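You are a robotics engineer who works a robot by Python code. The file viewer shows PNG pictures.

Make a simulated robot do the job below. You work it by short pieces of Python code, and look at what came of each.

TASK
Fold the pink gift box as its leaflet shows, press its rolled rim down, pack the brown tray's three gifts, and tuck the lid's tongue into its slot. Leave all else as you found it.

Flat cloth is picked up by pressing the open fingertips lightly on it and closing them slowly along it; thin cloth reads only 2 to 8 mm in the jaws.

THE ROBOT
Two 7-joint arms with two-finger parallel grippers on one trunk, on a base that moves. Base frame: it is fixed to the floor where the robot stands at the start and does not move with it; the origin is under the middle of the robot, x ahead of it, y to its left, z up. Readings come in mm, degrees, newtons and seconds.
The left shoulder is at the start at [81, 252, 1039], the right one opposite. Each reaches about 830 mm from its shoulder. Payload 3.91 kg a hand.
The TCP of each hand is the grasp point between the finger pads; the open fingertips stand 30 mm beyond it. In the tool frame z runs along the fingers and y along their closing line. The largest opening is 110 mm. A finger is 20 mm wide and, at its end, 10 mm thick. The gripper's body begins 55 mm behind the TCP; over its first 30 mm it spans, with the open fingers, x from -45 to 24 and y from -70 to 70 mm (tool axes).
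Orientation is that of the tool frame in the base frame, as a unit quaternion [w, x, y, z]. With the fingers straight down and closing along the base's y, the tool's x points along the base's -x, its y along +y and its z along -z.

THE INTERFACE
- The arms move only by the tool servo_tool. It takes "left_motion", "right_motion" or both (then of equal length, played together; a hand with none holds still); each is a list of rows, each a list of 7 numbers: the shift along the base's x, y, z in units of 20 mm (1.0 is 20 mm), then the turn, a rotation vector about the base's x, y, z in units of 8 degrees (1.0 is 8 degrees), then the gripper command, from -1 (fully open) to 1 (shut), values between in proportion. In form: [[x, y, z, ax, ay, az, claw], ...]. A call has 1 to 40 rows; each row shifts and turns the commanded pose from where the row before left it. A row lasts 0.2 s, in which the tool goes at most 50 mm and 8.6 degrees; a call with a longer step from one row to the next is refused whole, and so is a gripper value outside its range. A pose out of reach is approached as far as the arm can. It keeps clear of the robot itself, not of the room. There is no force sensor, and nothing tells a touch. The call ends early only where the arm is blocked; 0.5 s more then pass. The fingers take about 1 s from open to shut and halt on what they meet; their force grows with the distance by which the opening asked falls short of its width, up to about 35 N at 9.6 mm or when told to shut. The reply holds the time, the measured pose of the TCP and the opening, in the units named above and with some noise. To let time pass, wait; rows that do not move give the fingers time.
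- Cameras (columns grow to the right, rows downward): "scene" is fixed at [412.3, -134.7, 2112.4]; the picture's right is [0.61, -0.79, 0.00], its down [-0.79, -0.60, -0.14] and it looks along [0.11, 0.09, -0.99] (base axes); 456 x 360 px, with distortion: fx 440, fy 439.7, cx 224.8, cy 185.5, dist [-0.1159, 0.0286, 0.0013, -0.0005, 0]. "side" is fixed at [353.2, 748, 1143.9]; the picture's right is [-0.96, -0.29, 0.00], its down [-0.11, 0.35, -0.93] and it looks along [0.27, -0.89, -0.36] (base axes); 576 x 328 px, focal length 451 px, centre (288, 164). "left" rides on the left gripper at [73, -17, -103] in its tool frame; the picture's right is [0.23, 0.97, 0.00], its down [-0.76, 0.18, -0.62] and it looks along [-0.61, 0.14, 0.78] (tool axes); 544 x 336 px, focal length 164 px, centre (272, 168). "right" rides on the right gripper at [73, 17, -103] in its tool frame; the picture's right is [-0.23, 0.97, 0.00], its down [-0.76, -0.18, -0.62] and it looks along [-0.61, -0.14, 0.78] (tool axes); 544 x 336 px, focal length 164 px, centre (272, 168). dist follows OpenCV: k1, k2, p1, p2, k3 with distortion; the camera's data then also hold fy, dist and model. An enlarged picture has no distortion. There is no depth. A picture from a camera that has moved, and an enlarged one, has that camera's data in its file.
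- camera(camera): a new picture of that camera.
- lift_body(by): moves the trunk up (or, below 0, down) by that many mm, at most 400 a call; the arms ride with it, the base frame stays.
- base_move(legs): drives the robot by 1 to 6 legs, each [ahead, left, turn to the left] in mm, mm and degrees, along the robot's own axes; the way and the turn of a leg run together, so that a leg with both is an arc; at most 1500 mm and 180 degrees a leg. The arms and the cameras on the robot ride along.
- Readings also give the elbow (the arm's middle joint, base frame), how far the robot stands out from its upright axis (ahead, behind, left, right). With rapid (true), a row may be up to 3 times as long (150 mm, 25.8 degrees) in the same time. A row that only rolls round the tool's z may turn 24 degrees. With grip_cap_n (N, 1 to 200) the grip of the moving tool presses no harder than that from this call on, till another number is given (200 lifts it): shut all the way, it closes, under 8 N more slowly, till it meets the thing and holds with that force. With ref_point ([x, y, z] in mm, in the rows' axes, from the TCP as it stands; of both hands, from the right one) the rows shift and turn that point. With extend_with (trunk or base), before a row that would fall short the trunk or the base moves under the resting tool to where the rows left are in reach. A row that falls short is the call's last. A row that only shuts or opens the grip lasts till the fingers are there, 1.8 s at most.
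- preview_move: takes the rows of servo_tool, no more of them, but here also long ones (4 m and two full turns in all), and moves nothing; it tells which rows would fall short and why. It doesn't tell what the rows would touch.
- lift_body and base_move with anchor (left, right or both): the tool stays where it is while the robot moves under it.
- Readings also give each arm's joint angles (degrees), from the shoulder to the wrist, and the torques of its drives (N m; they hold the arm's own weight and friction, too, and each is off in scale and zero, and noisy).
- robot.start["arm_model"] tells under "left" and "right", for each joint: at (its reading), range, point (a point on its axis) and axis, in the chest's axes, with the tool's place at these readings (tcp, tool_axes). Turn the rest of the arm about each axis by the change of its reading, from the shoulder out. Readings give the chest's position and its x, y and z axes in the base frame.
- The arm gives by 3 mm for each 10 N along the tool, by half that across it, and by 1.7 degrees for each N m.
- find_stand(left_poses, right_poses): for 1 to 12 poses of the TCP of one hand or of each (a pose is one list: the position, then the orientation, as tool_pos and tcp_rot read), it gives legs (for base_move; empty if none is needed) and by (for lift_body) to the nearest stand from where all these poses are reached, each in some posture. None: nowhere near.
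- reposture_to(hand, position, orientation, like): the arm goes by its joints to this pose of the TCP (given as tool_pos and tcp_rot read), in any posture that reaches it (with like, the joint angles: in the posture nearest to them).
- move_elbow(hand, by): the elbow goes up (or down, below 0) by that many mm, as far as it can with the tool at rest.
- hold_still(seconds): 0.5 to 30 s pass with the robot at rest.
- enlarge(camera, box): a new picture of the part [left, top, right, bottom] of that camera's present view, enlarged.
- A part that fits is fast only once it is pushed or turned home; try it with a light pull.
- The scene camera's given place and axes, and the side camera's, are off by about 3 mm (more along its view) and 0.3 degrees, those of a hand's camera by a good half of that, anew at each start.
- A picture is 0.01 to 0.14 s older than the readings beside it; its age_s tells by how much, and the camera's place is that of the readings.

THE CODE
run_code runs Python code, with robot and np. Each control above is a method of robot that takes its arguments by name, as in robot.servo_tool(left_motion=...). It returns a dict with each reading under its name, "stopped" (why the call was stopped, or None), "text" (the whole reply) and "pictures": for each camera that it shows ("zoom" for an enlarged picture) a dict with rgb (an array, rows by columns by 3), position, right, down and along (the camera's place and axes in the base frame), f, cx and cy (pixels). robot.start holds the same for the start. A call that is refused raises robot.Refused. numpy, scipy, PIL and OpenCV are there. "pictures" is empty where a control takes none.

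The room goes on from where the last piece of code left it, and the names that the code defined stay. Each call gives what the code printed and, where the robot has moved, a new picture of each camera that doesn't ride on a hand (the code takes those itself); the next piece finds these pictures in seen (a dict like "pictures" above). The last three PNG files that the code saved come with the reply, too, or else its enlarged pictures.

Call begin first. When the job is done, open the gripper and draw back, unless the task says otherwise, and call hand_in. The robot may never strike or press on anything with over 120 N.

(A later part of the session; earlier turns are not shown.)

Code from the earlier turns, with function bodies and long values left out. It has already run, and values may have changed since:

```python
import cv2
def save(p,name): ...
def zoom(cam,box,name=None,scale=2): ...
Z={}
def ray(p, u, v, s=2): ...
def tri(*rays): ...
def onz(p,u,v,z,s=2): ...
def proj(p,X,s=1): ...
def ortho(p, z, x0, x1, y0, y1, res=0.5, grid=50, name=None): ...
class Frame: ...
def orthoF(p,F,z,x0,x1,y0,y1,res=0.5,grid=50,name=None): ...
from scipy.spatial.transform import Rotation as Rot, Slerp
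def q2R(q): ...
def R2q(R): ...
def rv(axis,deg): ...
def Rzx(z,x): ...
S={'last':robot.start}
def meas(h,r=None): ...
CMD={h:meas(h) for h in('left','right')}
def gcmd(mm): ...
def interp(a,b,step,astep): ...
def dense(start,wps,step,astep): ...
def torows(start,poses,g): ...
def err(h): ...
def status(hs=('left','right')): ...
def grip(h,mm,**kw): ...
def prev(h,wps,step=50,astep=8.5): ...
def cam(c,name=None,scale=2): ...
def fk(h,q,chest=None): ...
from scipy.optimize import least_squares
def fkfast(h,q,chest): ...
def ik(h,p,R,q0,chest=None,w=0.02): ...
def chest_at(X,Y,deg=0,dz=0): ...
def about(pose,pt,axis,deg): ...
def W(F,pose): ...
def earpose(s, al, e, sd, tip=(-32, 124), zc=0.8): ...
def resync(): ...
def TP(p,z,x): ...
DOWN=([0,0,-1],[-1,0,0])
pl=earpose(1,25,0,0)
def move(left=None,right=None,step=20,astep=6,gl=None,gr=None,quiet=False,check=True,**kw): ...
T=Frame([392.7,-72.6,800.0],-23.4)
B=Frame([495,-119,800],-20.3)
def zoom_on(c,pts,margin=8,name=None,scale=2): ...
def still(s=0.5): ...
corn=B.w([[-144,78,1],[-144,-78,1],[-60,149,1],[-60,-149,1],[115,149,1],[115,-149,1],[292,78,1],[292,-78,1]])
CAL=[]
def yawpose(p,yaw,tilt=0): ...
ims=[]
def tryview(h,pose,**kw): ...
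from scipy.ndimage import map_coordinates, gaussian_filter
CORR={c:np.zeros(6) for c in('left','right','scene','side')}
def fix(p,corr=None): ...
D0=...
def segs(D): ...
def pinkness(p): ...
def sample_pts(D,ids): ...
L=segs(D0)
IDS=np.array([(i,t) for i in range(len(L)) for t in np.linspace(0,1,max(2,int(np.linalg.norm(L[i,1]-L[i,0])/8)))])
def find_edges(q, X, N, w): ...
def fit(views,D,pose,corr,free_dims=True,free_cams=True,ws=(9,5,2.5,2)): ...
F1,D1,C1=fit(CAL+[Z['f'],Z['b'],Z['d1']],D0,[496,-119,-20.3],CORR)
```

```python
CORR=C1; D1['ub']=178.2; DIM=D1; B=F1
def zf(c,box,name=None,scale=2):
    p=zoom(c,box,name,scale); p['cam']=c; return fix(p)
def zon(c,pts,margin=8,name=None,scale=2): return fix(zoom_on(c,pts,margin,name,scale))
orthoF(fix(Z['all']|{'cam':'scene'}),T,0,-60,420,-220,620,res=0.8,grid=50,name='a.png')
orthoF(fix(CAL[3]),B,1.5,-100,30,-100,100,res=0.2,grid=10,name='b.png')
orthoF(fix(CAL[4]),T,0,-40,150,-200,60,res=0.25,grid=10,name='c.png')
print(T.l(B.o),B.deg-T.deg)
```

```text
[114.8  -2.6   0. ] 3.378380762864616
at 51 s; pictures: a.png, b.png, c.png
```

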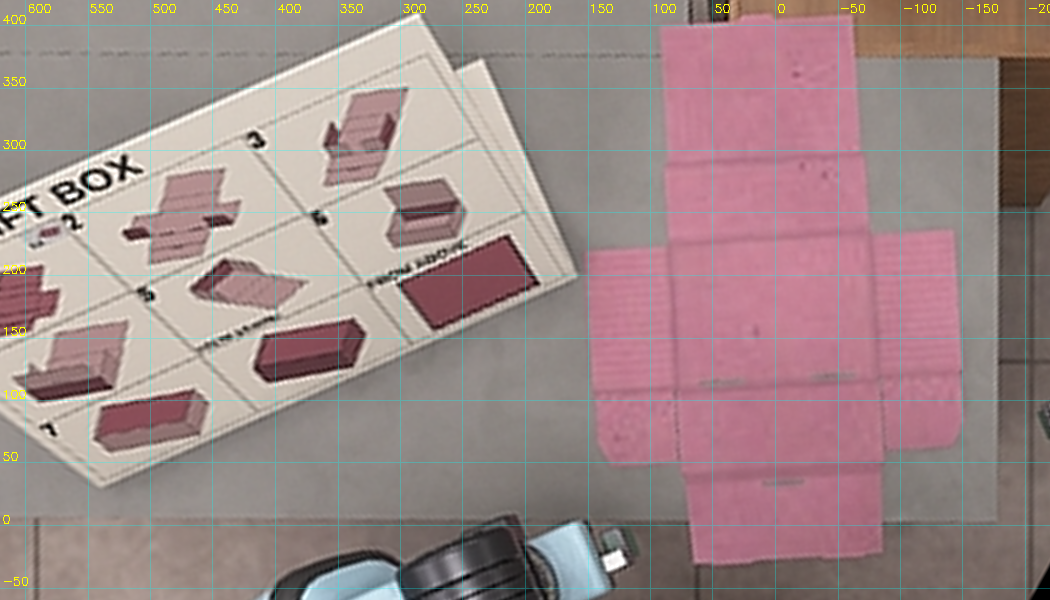

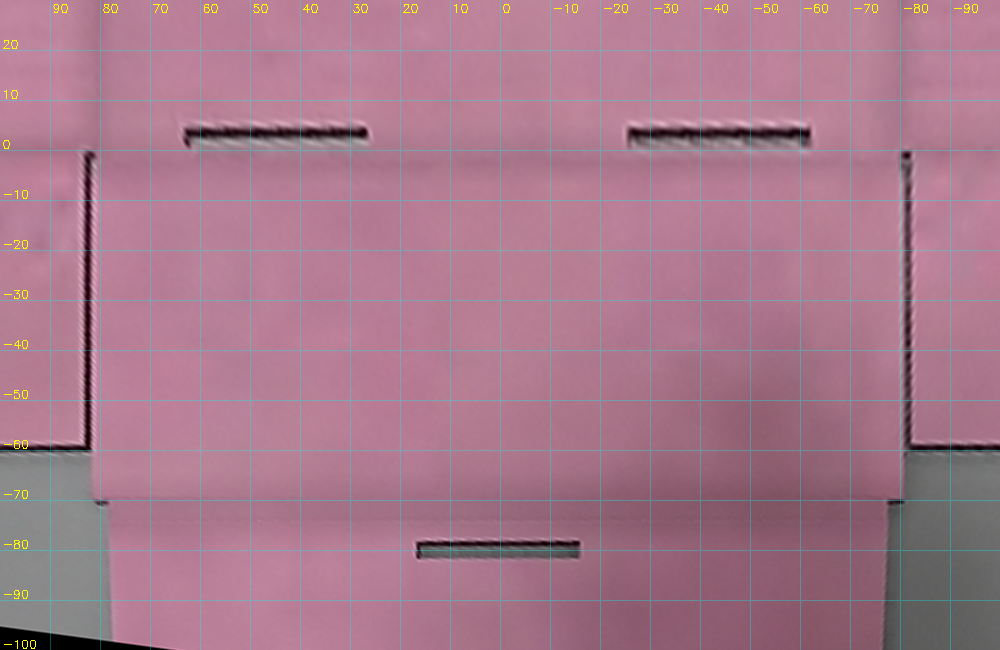

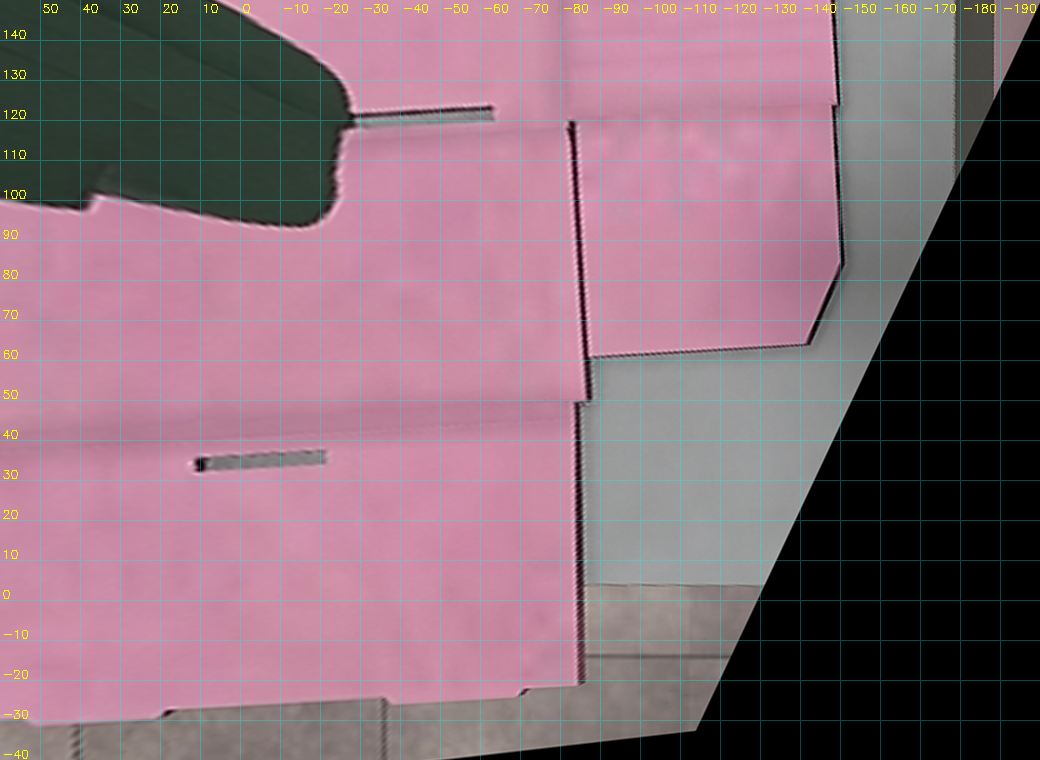

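```python
T=Frame(T.w([4.3,0,0]),-23.55)
def BP(p,z,x,F=None): return W(F or B,(np.array(p,float),Rzx(z,x)))
def touch(h,pose,d,maxd=12,thr=2.0,stepmm=1.0,verbose=True):
    # advance from pose along d (world) until the lag along d grows by thr
    d=np.array(d,float);d/=np.linalg.norm(d)
    move(**{h:[pose]},quiet=True); e0=-err(h)[0]@d; log=[]
    for k in np.arange(stepmm,maxd+1e-6,stepmm):
        move(**{h:[(pose[0]+d*k,pose[1])]*2},quiet=True,check=False); e=-err(h)[0]@d-e0
        log.append((float(k),round(float(e),1)))
        if e>thr: break
    if verbose: print('touch',log,'at T',T.l(meas(h)[0]))
    return k
move(left=[BP([22,0,70],*DOWN)],gl=80)
move(left=[BP([22,0,36],*DOWN)])
touch('left',BP([22,0,34],*DOWN),[0,0,-1],thr=2.0)
status(['left']); cam('left','a.png')
```

```text
Traceback (most recent call last):
  File "code21", line 14, in <module>
    move(left=[BP([22,0,70],*DOWN)],gl=80)
    ~~~~^^^^^^^^^^^^^^^^^^^^^^^^^^^^^^^^^^
  File "code15", line 14, in move
    if 'every row is in reach' not in pv['text']: raise RuntimeError('preview: '+pv['text'])
                                                  ^^^^^^^^^^^^^^^^^^^^^^^^^^^^^^^^^^^^^^^^^^
RuntimeError: preview: left hand would fall short: row 5 (row 5: the arm is stretched; short by 10.0 mm and 2.0 degrees; no clear posture reaches the last pose from here; it does with the base 100.0 mm ahead and 0.0 to the left; it does with the tool turned by [-10.0, -28.0, 0.0] degrees about the base axes; with extend_with the robot looks for a place from which the rows are in reach)
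at 51 s; pictures: scene, side
```

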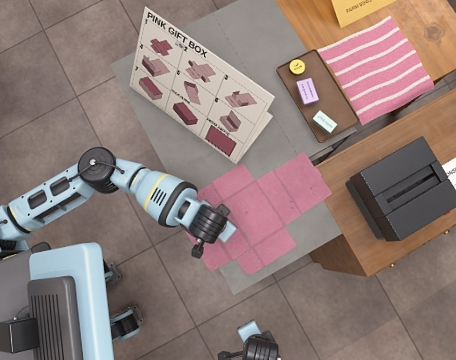

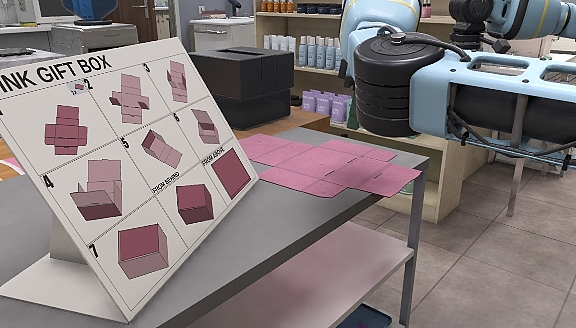

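```python
r=robot.base_move(legs=[[40,0,-0.6]]); S['last']=r; resync(); print(r['robot x, y, heading'],T.l([*r['robot x, y, heading'][:2],0]),r['stopped'])
def tilt(deg,yaw=0): return rv([0,0,1],yaw)@rv([0,1,0],-deg)@Rzx(*DOWN)
def tipP(F,tip,R): return W(F,(np.array(tip,float)-30*R[:,2],R))
Rp=tilt(10)
move(left=[tipP(B,[22,0,40],Rp)],gl=80)
move(left=[tipP(B,[22,0,9],Rp)])
k=touch('left',tipP(B,[22,0,7],Rp),[0,0,-1],thr=2.0)
status(['left']); cam('left','a.png')
```

```text
[-66.6, 126.7, -23.3] [-505.    -0.8 -800. ] None
left T-pos [128.3  -2.7  68.6] err(T) [ 1.1 -1.4 -0.9] rot [-0.1 -0.   0.2] open 80.3 q [ 120.    3.  -79.   62. -107.   93. -119.]
left T-pos [126.2  -0.5  38.3] err(T) [-1.1  0.7 -0.2] rot [ 0.  -0.   0.2] open 80.3 q [ 117.    4.  -80.   63. -109.   91. -118.]
touch [(1.0, 1.7), (2.0, 1.4), (3.0, 1.3), (4.0, 2.2)] at T [127.9  -1.2  32.8]
left T-pos [127.9  -1.2  32.8] err(T) [0.7 0.  0.3] rot [ 0.  -0.   0.1] open 80.3 q [ 117.    4.  -80.   63. -109.   90. -118.]
at 57 s; pictures: scene, side, a.png
```

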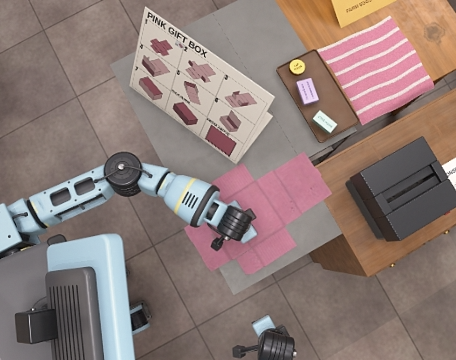

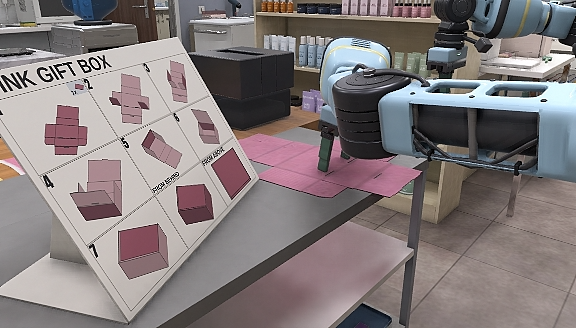

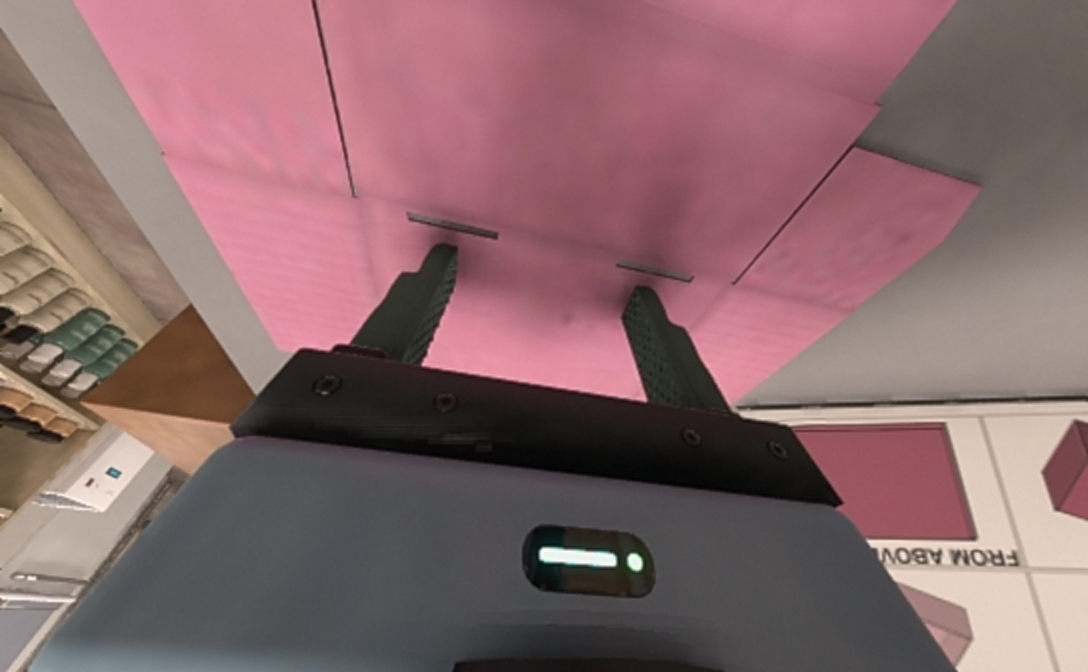

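```python
def locate(F0,views=None,ws=(12,5,2.5,2)):
    F,_,_=fit(views,DIM,[F0.o[0],F0.o[1],F0.deg],CORR,False,False,ws); print('box in T',T.l(F.o)[:2],'angle',round(F.deg-T.deg,2)); return F
def TF(x,y,a=0): return Frame(T.w([x,y,0]),T.deg+a)
move(left=[tipP(B,[22,0,1.0],Rp)]*2)
B2=TF(80,-1,2)
move(left=[tipP(B2,[22,0,1.0],Rp)],step=6)
v=[zoom_on('left',B2.w([[-144,78,1],[-144,-78,1],[-60,149,1],[-60,-149,1],[115,149,1],[115,-149,1]]),name='a.png'),zoom_on('scene',B2.w(F1.l(corn)))]
Bn=locate(B2,v)
```

```text
left T-pos [127.9  -1.2  32.7] err(T) [0.7 0.  2.2] rot [ 0.  -0.1  0.1] open 80.3 q [ 117.    4.  -80.   63. -109.   90. -118.]
left T-pos [98.1  0.5 33. ] err(T) [1.4 0.9 2.5] rot [ 0.1 -0.2 -0.1] open 80.2 q [ 116.    7.  -81.   74. -109.   92. -113.]
[('left', 37, 0.41), ('scene', 112, 0.12)]
box in T [88.1 -1. ] angle 2.7
at 59 s; pictures: scene, side, a.png
```

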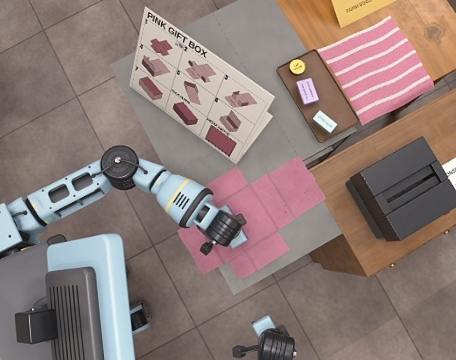

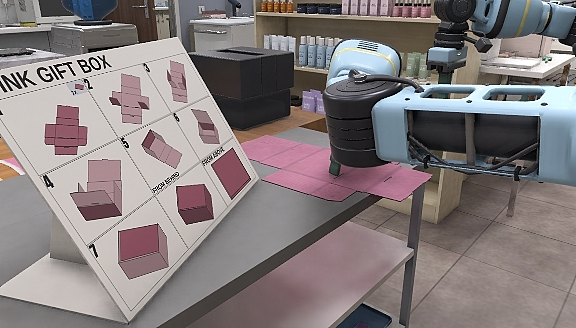

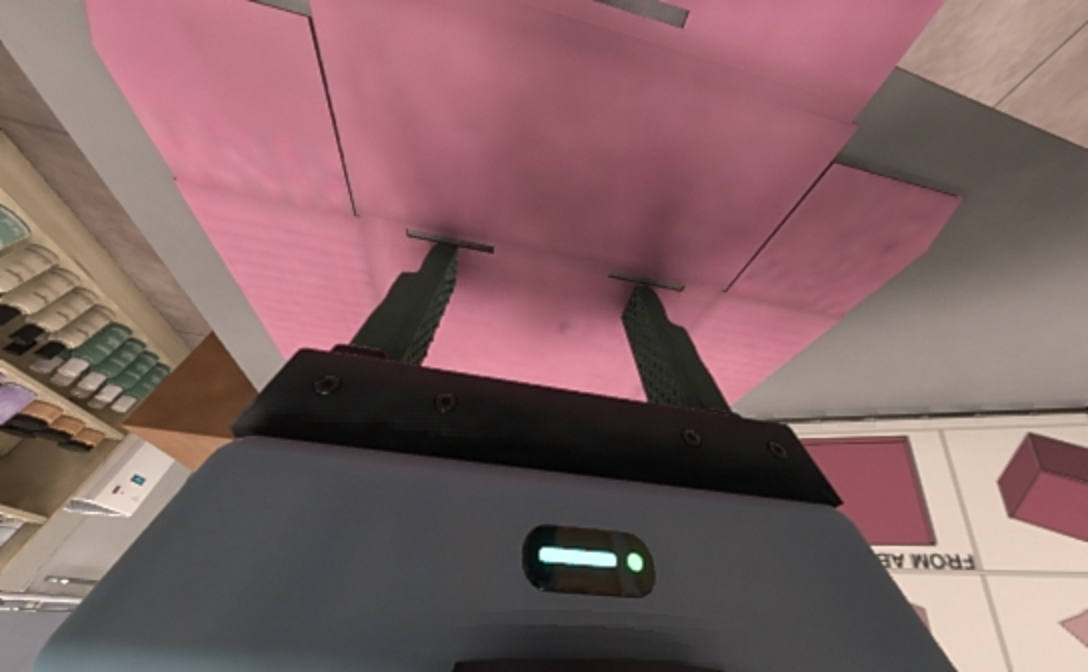

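```python
B=Bn
move(left=[tipP(B2,[22,0,12],Rp),tipP(B,[45,0,12],Rp)],quiet=True)
move(left=[tipP(B,[45,0,4],Rp),tipP(B,[45,0,0.0],Rp),tipP(B,[45,0,0.0],Rp)],step=3)
B2=TF(40,0,0.5)
move(left=[tipP(B2,[45,0,0.0],Rp)],step=5)
OUT=np.array([[-144,78,1],[-144,-78,1],[-60,149,1],[-60,-149,1],[115,149,1],[115,-149,1],[292,78,1],[292,-78,1.]])
Bn=locate(B2,[zoom_on('scene',B2.w(OUT),name='a.png')])
```

```text
left T-pos [128.    2.3  33. ] err(T) [0.1 1.5 3.5] rot [-0.1 -0.2 -0.1] open 80.2 q [ 117.    4.  -81.   64. -109.   90. -119.]
left T-pos [79.7 -0.3 32.9] err(T) [-0.1 -0.6  3.4] rot [-0.  -0.2 -0. ] open 80.3 q [ 116.    9.  -81.   79. -108.   92. -112.]
[('scene', 115, 0.11)]
box in T [47.8 -1. ] angle 1.77
at 64 s; pictures: scene, side, a.png
```

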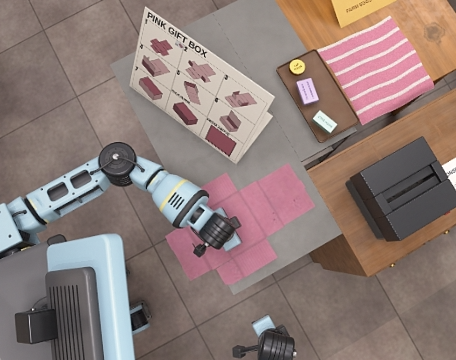

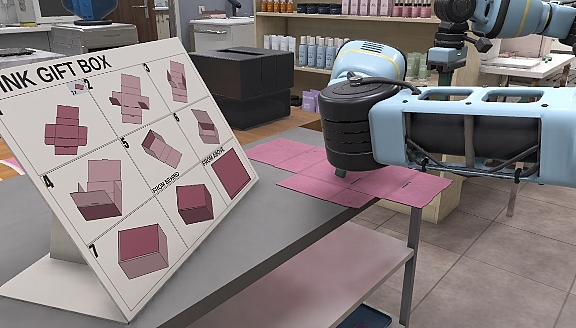

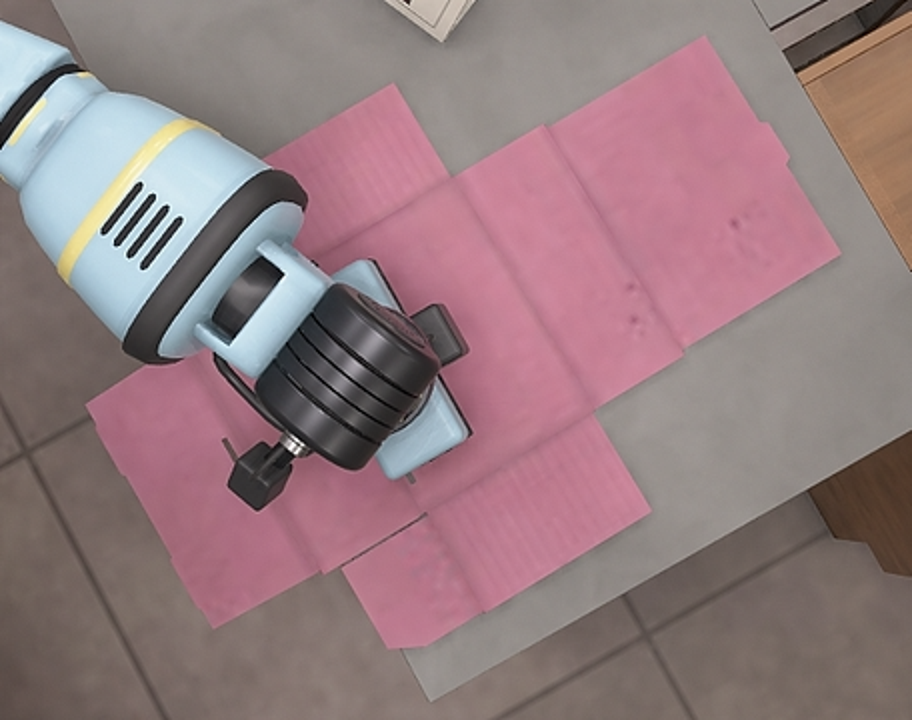

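```python
B2=TF(-5,0,-2)
move(left=[tipP(B2,[45,0,0.0],Rp)],step=5)
B=locate(TF(9,0,0),[zoom_on('scene',TF(9,0,0).w(OUT))])
move(left=[tipP(B2,[45,0,50],Rp)],step=10)
B=locate(B,[zoom_on('scene',B.w(OUT))])
cam('right','a.png');zoom('side',[250,120,480,250],'b.png')
```

```text
left T-pos [34.9  0.1 33.2] err(T) [0.2 1.5 3.7] rot [-0.  -0.6  0.4] open 80.3 q [ 114.   12.  -80.   91. -110.   95. -105.]
[('scene', 115, 0.1)]
box in T [ 8.2 -1.5] angle 0.33
left T-pos [34.9 -0.6 79.8] err(T) [0.1 0.8 0.3] rot [ 0.  -0.2  0.3] open 80.3 q [ 118.   11.  -78.   90. -105.   99. -106.]
[('scene', 113, 0.1)]
box in T [ 7.1 -1.5] angle 0.31
at 68 s; pictures: scene, side, a.png, b.png
```

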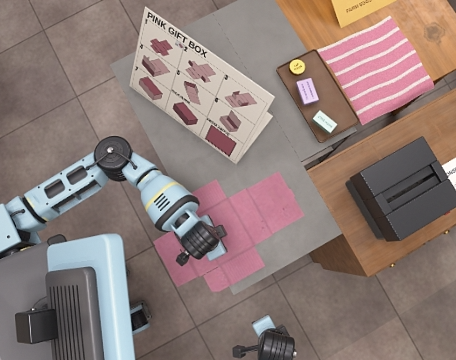

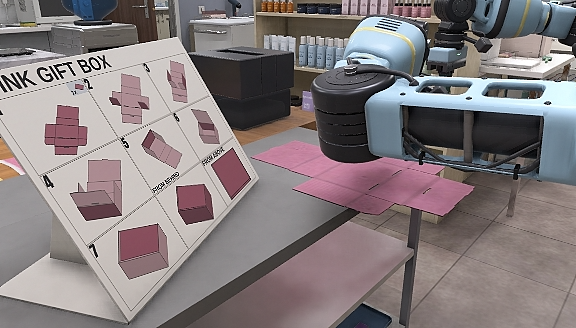

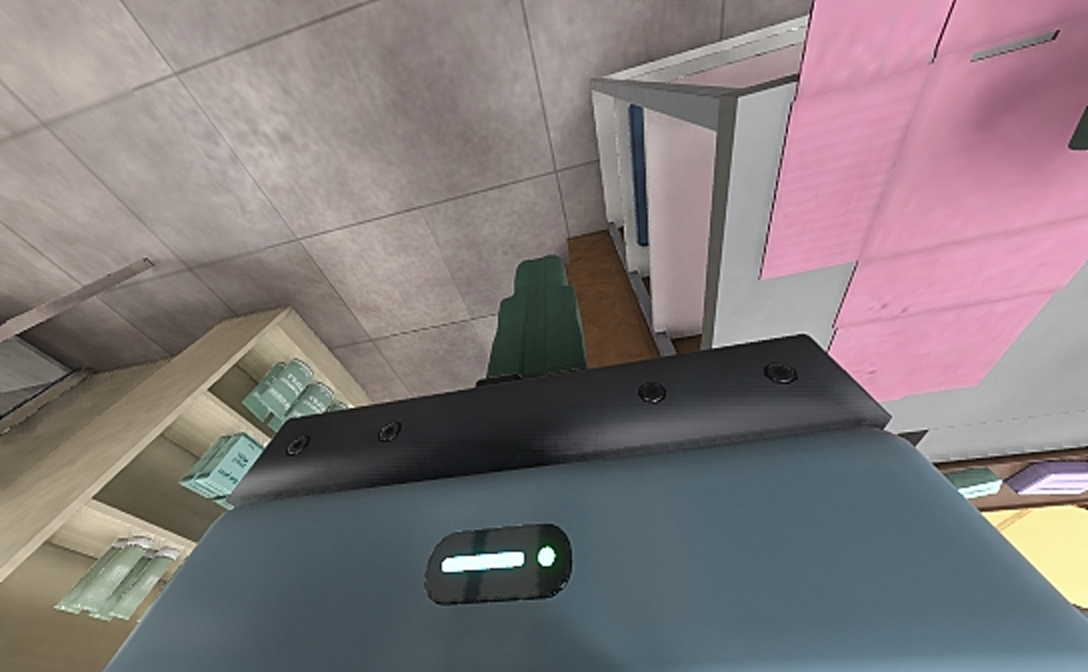

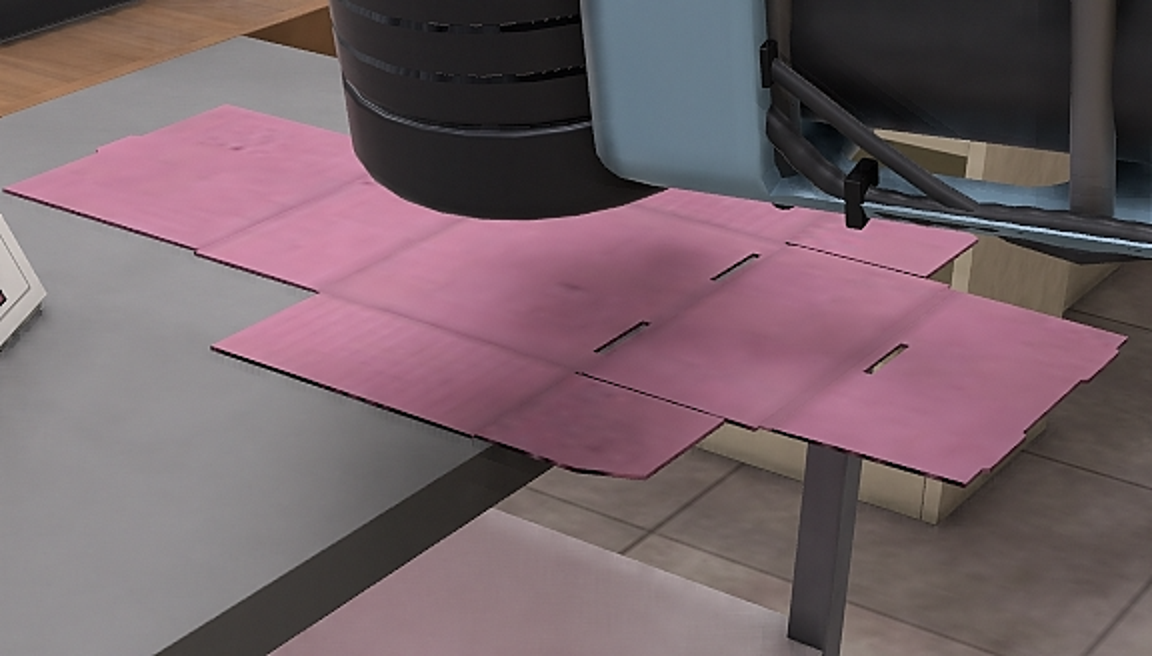

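```python
def boxpts(x,y,z,n=4):
    g=np.stack(np.meshgrid(np.linspace(*x,n),np.linspace(*y,n),np.linspace(*z,n)),-1).reshape(-1,3); return g
def handpts(h,g=2,fingers=True):
    P=[]
    if fingers:
        for s in(1,-1):
            P+=[boxpts((-10,10),(s*g/2,s*(g/2+10)),(2,30),3),boxpts((-10,10),(s*g/2,s*(g/2+17)),(-55,2),4)]
    P+=[boxpts((-24,24),(-68,68),(-100,-55),6),boxpts((-45,-24),(-20,20),(-100,-55),3)]
    cy=-17 if h=='left' else 17
    P+=[boxpts((60,100),(cy-20,cy+20),(-130,-92),3)]
    a=np.linspace(0,2*np.pi,12,endpoint=False)
    for z,r_ in((-105,45),(-135,45),(-160,55),(-190,62),(-225,50)): P.append(np.c_[r_*np.cos(a),r_*np.sin(a),np.full(12,z)])
    return np.vstack(P)
def tableclear(h,pose,g=2,fingers=True):
    P=T.l(handpts(h,g,fingers)@pose[1].T+pose[0])
    d=np.stack([np.maximum(-P[:,0],0),np.maximum(-178-P[:,1],0),np.maximum(P[:,2],0)+np.maximum(-30-P[:,2],0)],1)
    return np.linalg.norm(d,axis=1).min()
def earpose(s,al,e,sd,tip=(-33,122),zc=0.75,back=0):
    a=np.radians(al); d=np.array([np.sin(a),-s*np.cos(a),0]); x=np.array([-np.cos(a),-s*np.sin(a),0])
    P=(np.array([tip[0],s*tip[1],zc])-(30+back)*d,Rzx(d,x))
    P=about(P,[0,0,zc],[0,1,0],e)
    return about(P,[0,s*81,zc],[1,0,0],s*sd)
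for al in(20,30):
    print(al,[ (e,sd,round(tableclear('left',W(B,earpose(1,al,e,sd))))) for e,sd in[(0,0),(30,0),(60,0),(90,0),(100,0),(110,0),(120,0),(110,15),(120,15)]])
AL=28
pr=earpose(-1,AL,0,0,back=50)
move(right=[W(T,(np.array([-50,-250,70.]),rv([1,0,0],-45)@pr[1])),W(B,pr)],step=30,astep=8,gr=30)
pl=earpose(1,AL,0,0,back=50)
move(left=[W(T,(np.array([-30,150,100.]),rv([1,0,0],60)@pl[1])),W(T,(np.array([-55,195,50.]),rv([1,0,0],25)@pl[1])),W(B,pl)],step=30,astep=8,gl=30)
cam('right','a.png');cam('left','b.png')
```

```text
20 [(0, 0, 14), (30, 0, 15), (60, 0, 18), (90, 0, 21), (100, 0, 17), (110, 0, 13), (120, 0, 1), (110, 15, 30), (120, 15, 27)]
30 [(0, 0, 18), (30, 0, 19), (60, 0, 22), (90, 0, 25), (100, 0, 23), (110, 0, 20), (120, 0, 14), (110, 15, 31), (120, 15, 28)]
right T-pos [ -61.  -194.5    0. ] err(T) [ 1.4  0.1 -0.8] rot [ 0.1 -0.2 -0.1] open 30.2 q [ 36.  63. -32. 119. 165. -23. -26.]
left T-pos [-63.6 191.9   2.1] err(T) [0.9 1.2 1.4] rot [-0.2  0.2  0.2] open 29.7 q [  24.   48.  -12.  120.  -53.   32. -173.]
at 75 s; pictures: scene, side, a.png, b.png
```

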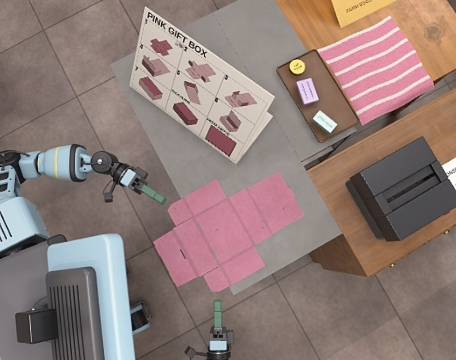

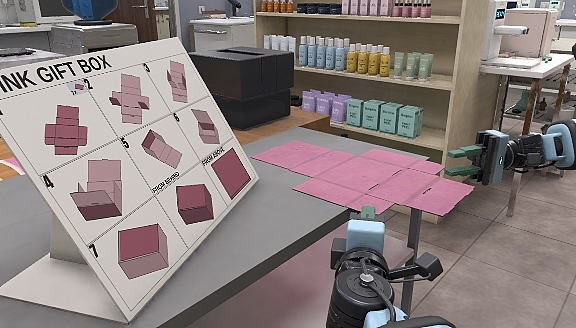

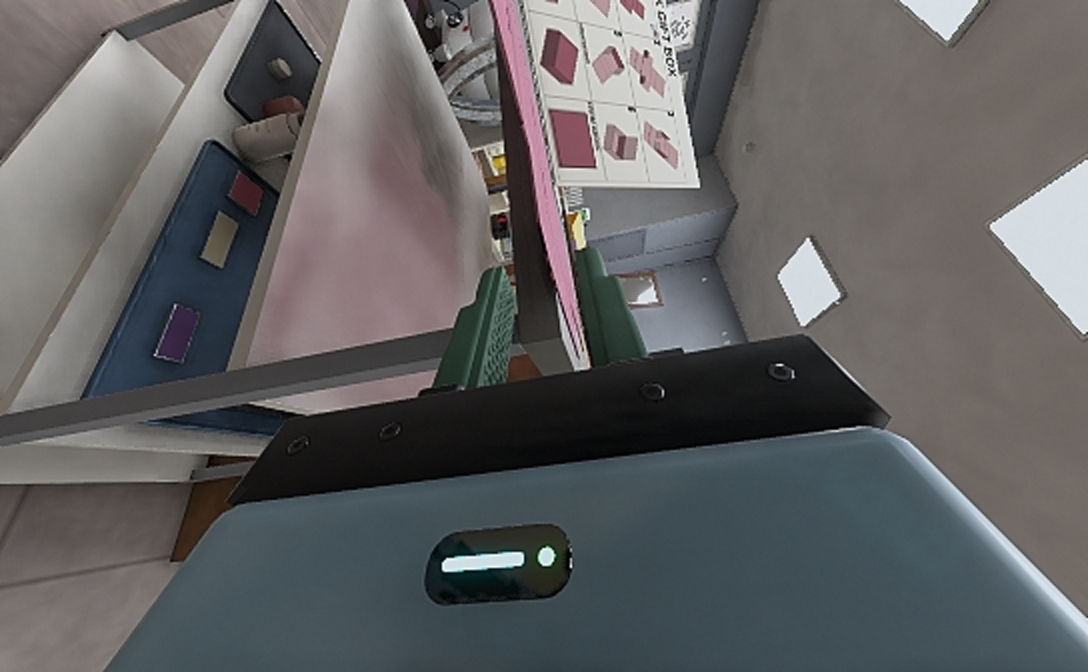

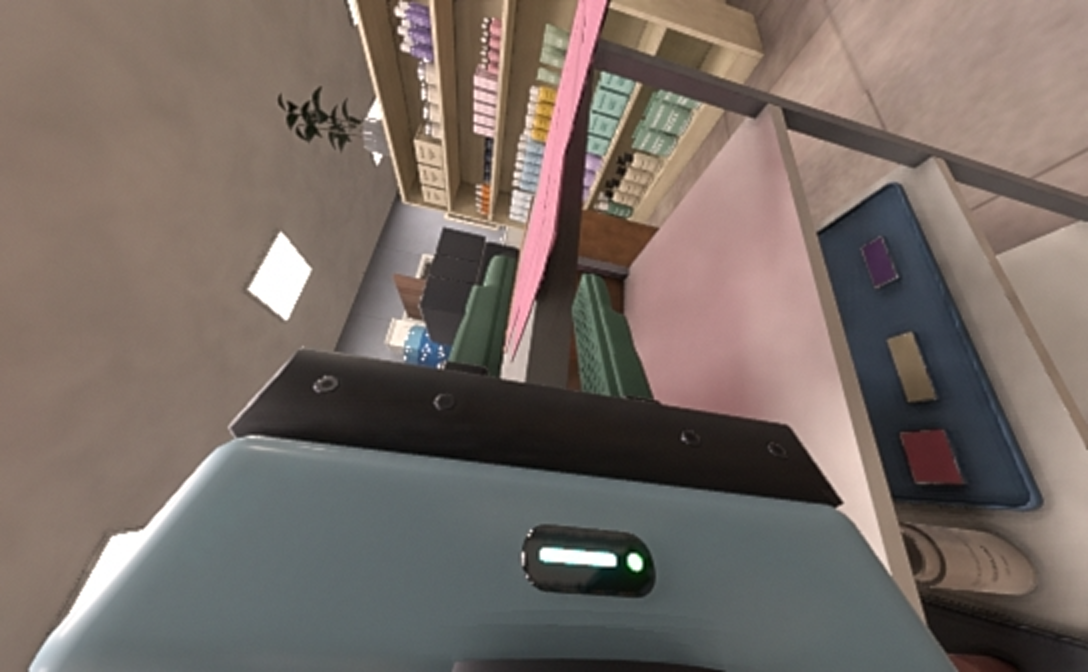

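```python
def earpath(s,pts,F=None,**kw): return [W(F or B,earpose(s,AL,e,sd,**kw)) for e,sd in pts]
move(right=earpath(-1,[(0,0)],zc=1.5),step=10)
grip('right',8); grip('right',0)
move(right=earpath(-1,[(e,0) for e in range(5,46,5)],zc=1.5))
zoom('side',[250,110,520,250],'a.png'); zoom_on('scene',B.w(OUT),name='b.png'); cam('right','c.png')
```

```text
right T-pos [ -38.  -150.5    1.5] err(T) [ 1.2 -0.2  0. ] rot [ 0.1 -0.2 -0.1] open 30.2 q [ 45.  55. -39. 118. 149. -18. -11.]
right opening 8.1
right opening 0.9
right T-pos [ -25.4 -151.    34.7] err(T) [-0.1 -0.8 -0.1] rot [ 0.  0. -0.] open 0.9 q [101.  67. -90. 121. 135. -15.  64.]
at 80 s; pictures: scene, side, a.png, b.png, c.png
```

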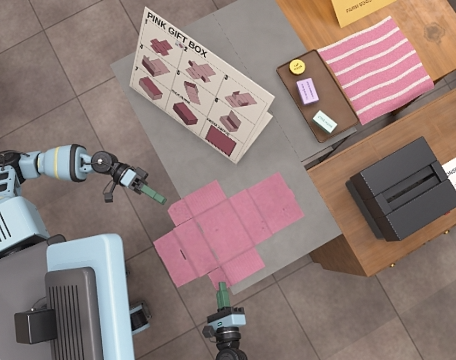

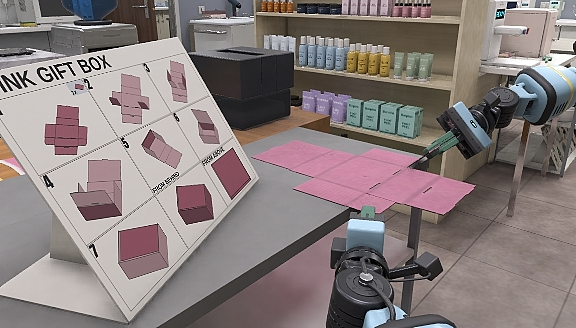

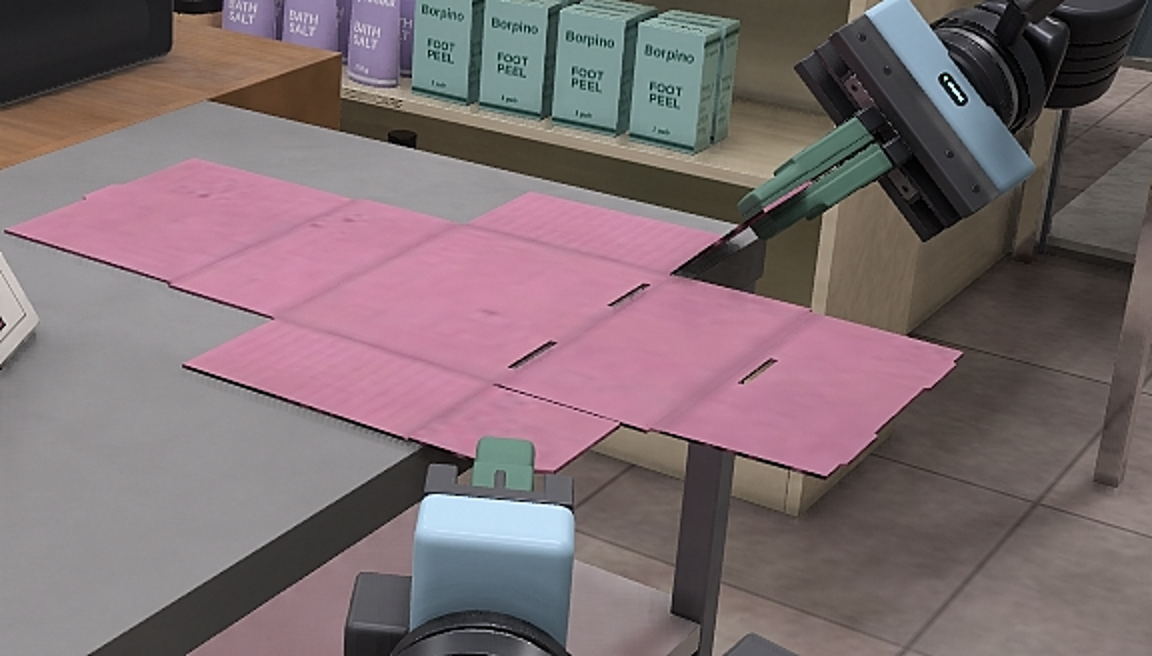

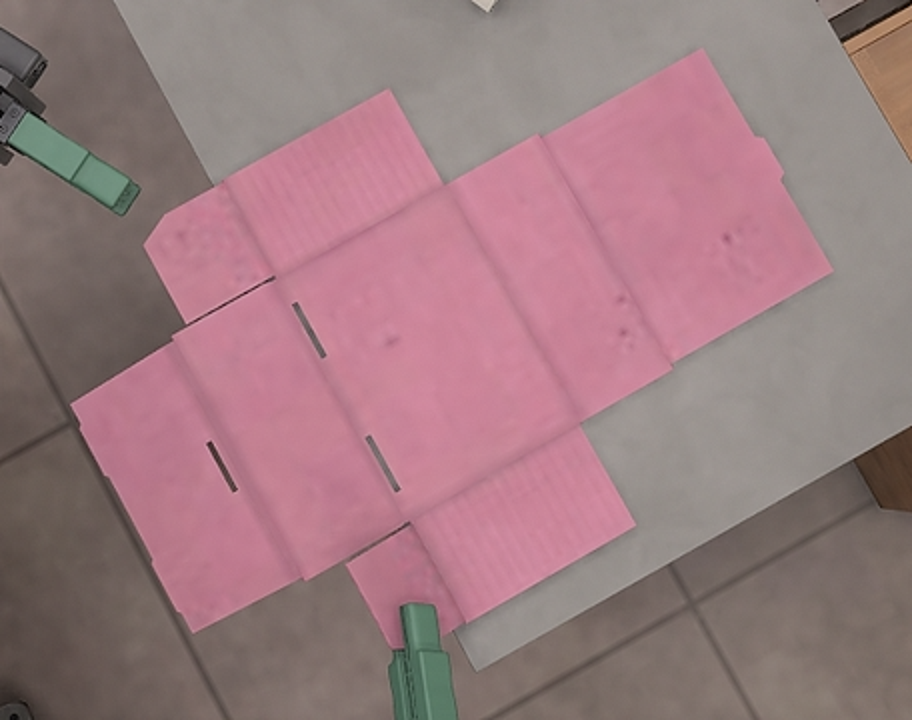

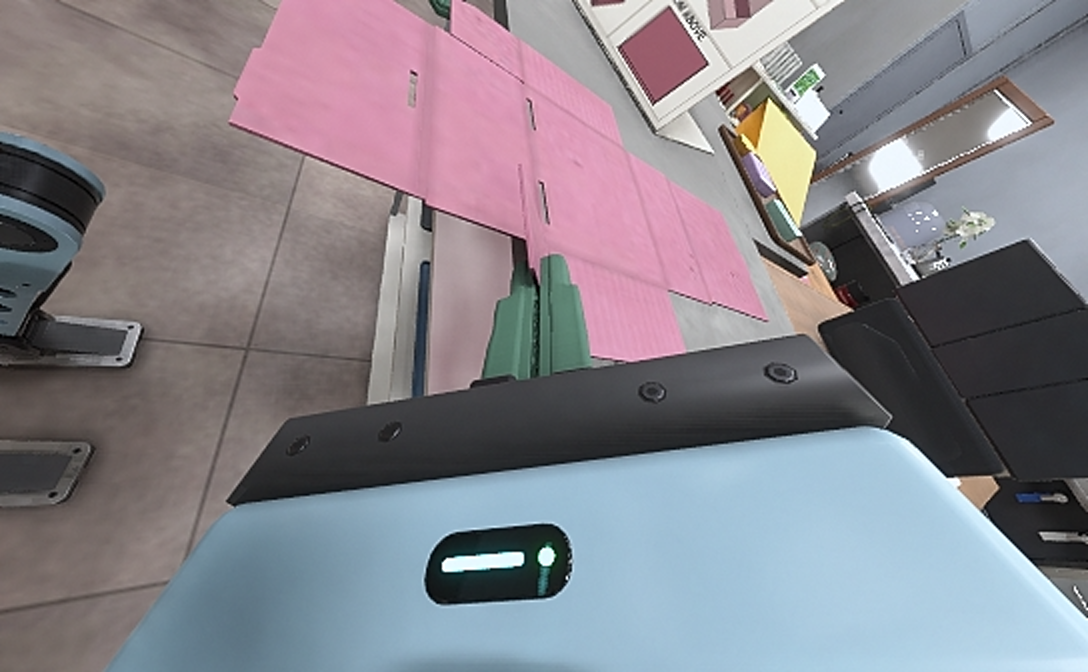

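```python
move(right=earpath(-1,[(e,0) for e in range(50,101,5)],zc=1.5))
grip('right',20); grip('right',60); still(1.0)
zs=zf('side',[330,100,480,200],'a.png'); zc_=zoom_on('scene',B.w(OUT),name='b.png'); B=locate(B,[zc_],ws=(5,2.5,2)); cam('right','c.png')
```

```text
right T-pos [  16.  -151.2   48.3] err(T) [-0.1 -1.2  0.4] rot [-0.1 -0.4  0.1] open 0.9 q [116.  54. -95.  97. 147. -51. 109.]
right opening 19.8
right opening 59.7
[('scene', 139, 0.17)]
box in T [17.3 -2.6] angle 5.25
at 85 s; pictures: scene, side, a.png, b.png, c.png
```

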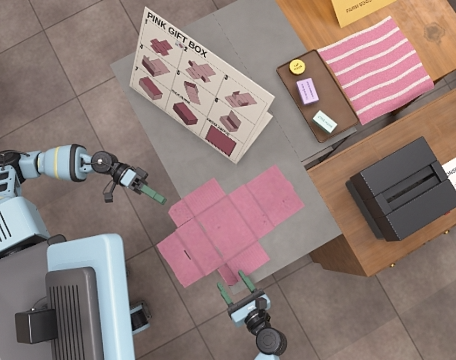

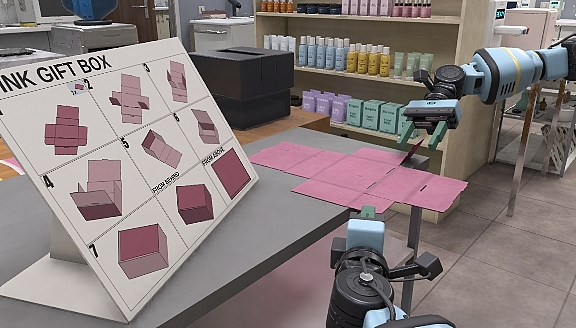

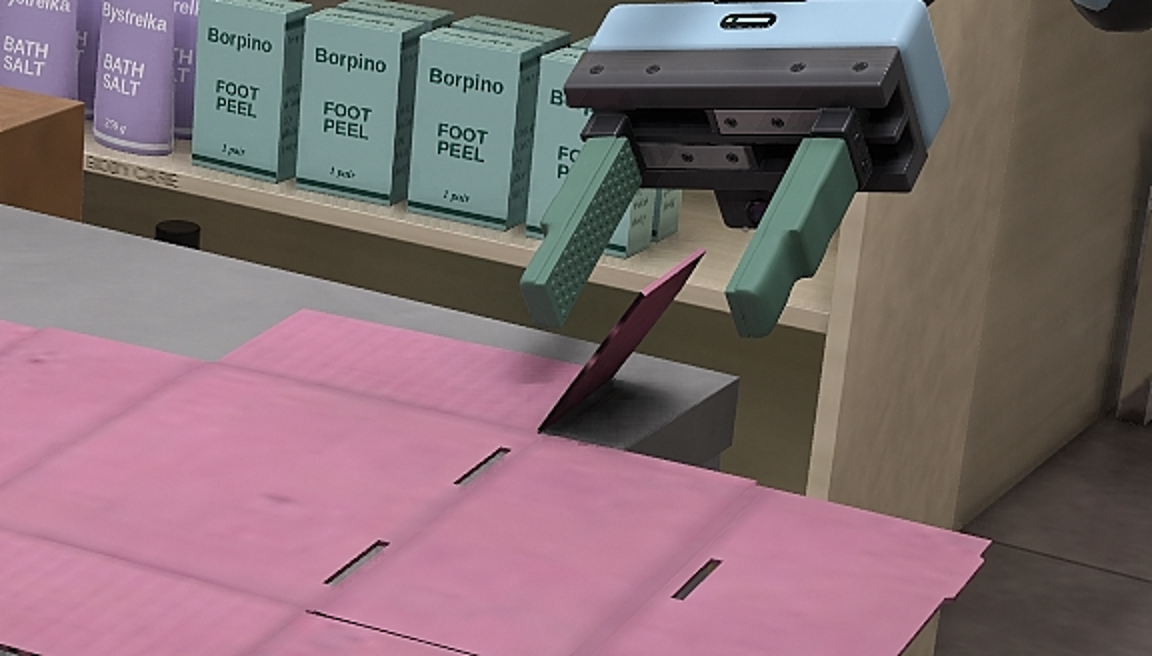

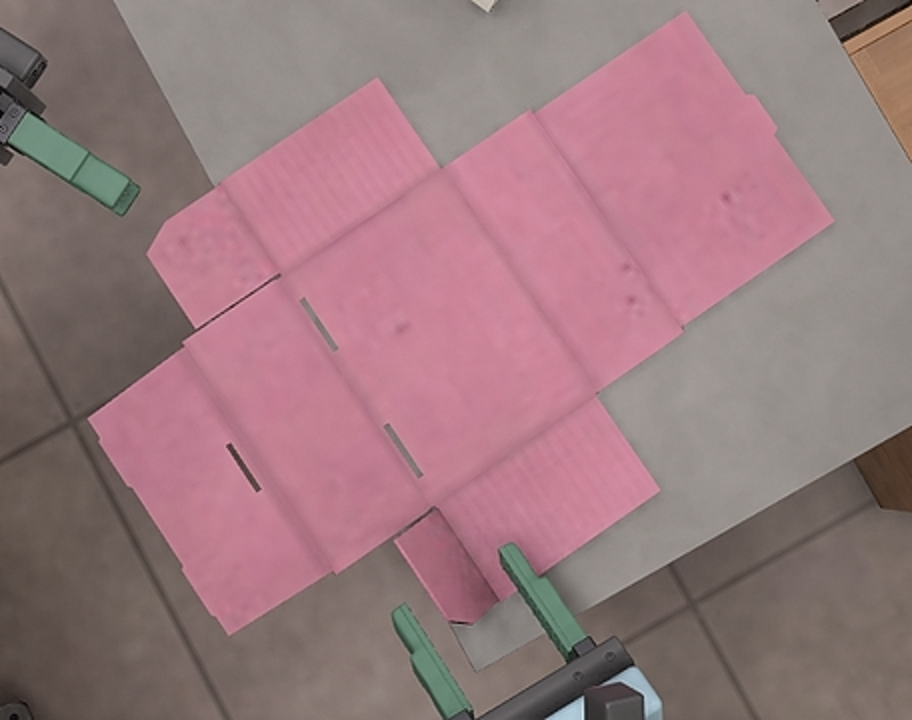

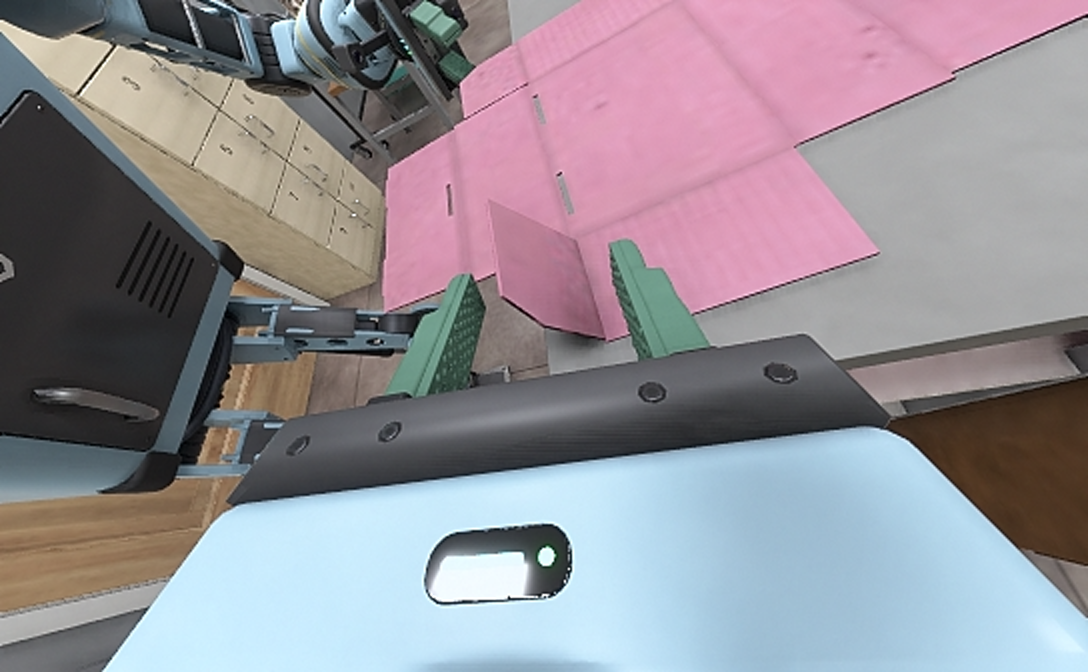

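```python
ZC=0.75; UF=-1.5; UR1=-70.0; UR2=-75.3; UB=115.0; UL=178.2; VS=81.0
def rotpts(P,pt,axis,deg):
    return (np.asarray(P,float)-pt)@rv(axis,deg).T+pt
def flat(l): return np.array([[a,b,ZC] for a,b in l],float)
def sym(l): return flat(l+[(a,-b) for a,b in l[::-1]])
ANG0=dict(el=0,er=0,sl=0,sr=0,f=0,r1=0,r2=0,b=0,lid=0)
def place(name,P,A):
    Y=[0,1,0]; pt=lambda u,v=0:np.array([u,v,ZC])
    if name in('el','er'): P=rotpts(P,pt(0),Y,A[name]); name='s'+name[1]
    if name in('sl','sr'):
        s=1 if name=='sl' else -1; return rotpts(P,pt(0,s*VS),[1,0,0],s*A[name])
    if name=='r2': P=rotpts(P,pt(UR2),Y,A['r2']); name='r1'
    if name=='r1': P=rotpts(P,pt(UR1),Y,A['r1']); name='f'
    if name=='f': return rotpts(P,pt(UF),Y,A['f'])
    if name=='lid': P=rotpts(P,pt(UL),Y,-A['lid']); name='b'
    if name=='b': return rotpts(P,pt(UB),Y,-A['b'])
    return np.asarray(P,float)
POLY=[('base',sym([(UF,81),(UB,81)])),('f',sym([(UF,81.6),(UR1,81.6)])),('r1',sym([(UR1,78.4),(UR2,78.4)])),
      ('r2',sym([(UR2,78.4),(-140.6,75.6),(-140.6,62),(-142.6,60),(-142.6,29),(-140.6,27)])),('r2',sym([(-78.6,16.4),(-81.9,16.4)])),
      ('b',sym([(UB,80.6),(UL,80.6)])),('lid',sym([(UL,77.1),(290.1,77.1),(290.1,14.5),(294.5,12)]))]
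for s,n in((1,'l'),(-1,'r')):
    POLY+=[('s'+n,flat([(0,s*81),(0,s*148),(113.8,s*148),(113.8,s*81)])),('e'+n,flat([(0,s*83),(-59.3,s*83),(-59.3,s*137),(-40,s*146.5),(0,s*146.5)])),('base',flat([(.5,s*26.3),(4.1,s*26.3),(4.1,s*62.8),(.5,s*62.8)]))]
def overlay(p,F,A,name,scale=2):
    im=cv2.resize(p['rgb'],None,fx=scale,fy=scale,interpolation=cv2.INTER_CUBIC)
    for n,P in POLY:
        X=F.w(place(n,P,A))
        for a,b in zip(X,np.roll(X,-1,0)):
            if min((a-p['position'])@p['along'],(b-p['position'])@p['along'])<5: continue
            ua,ub=proj(p,np.array([a,b]),scale)
            if np.abs(np.r_[ua,ub]).max()<2e4: cv2.line(im,tuple((ua*16).astype(int)),tuple((ub*16).astype(int)),(0,255,0),1,cv2.LINE_AA,4)
    if name: save(im,name)
    return im
def fitang(F,A,keys,obs,pose=False):
    # obs: (picture,(u,v) at scale 2,panel,(flat u,v))
    def un(x):
        AA=dict(A);AA.update(zip(keys,x)); FF=Frame([x[-3],x[-2],800],x[-1]) if pose else F
        return FF,AA
    def res(x):
        FF,AA=un(x);out=[]
        for p,px,n,uv in obs:
            o,d=ray(p,*px); X=FF.w(place(n,flat([uv]),AA))[0]; out.append(np.cross(X-o,d))
        return np.concatenate(out)
    s=least_squares(res,[A[k] for k in keys]+([F.o[0],F.o[1],F.deg] if pose else []))
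    FF,AA=un(s.x); print({k:round(float(AA[k]),1) for k in keys},'miss',np.linalg.norm(s.fun.reshape(-1,3),axis=1), ('box in T',T.l(FF.o)[:2],round(FF.deg-T.deg,2)) if pose else '')
    return (FF,AA) if pose else AA
A=dict(ANG0,er=60)
A=fitang(B,A,['er'],[(zs,(641,293),'er',(-59.3,-83)),(zs,(702,250),'er',(-59.3,-137)),(fix(zc_),(395,539),'er',(-59.3,-83))])
overlay(zs,B,A,'a.png'); overlay(fix(zc_),B,A,'b.png')
still(10); zs=zf('side',[330,100,480,200]); overlay(zs,B,A,'c.png');
```

```text
{'er': 61.6} miss [0.6 0.9 0.3]
at 95 s; pictures: scene, side, a.png, b.png, c.png
```

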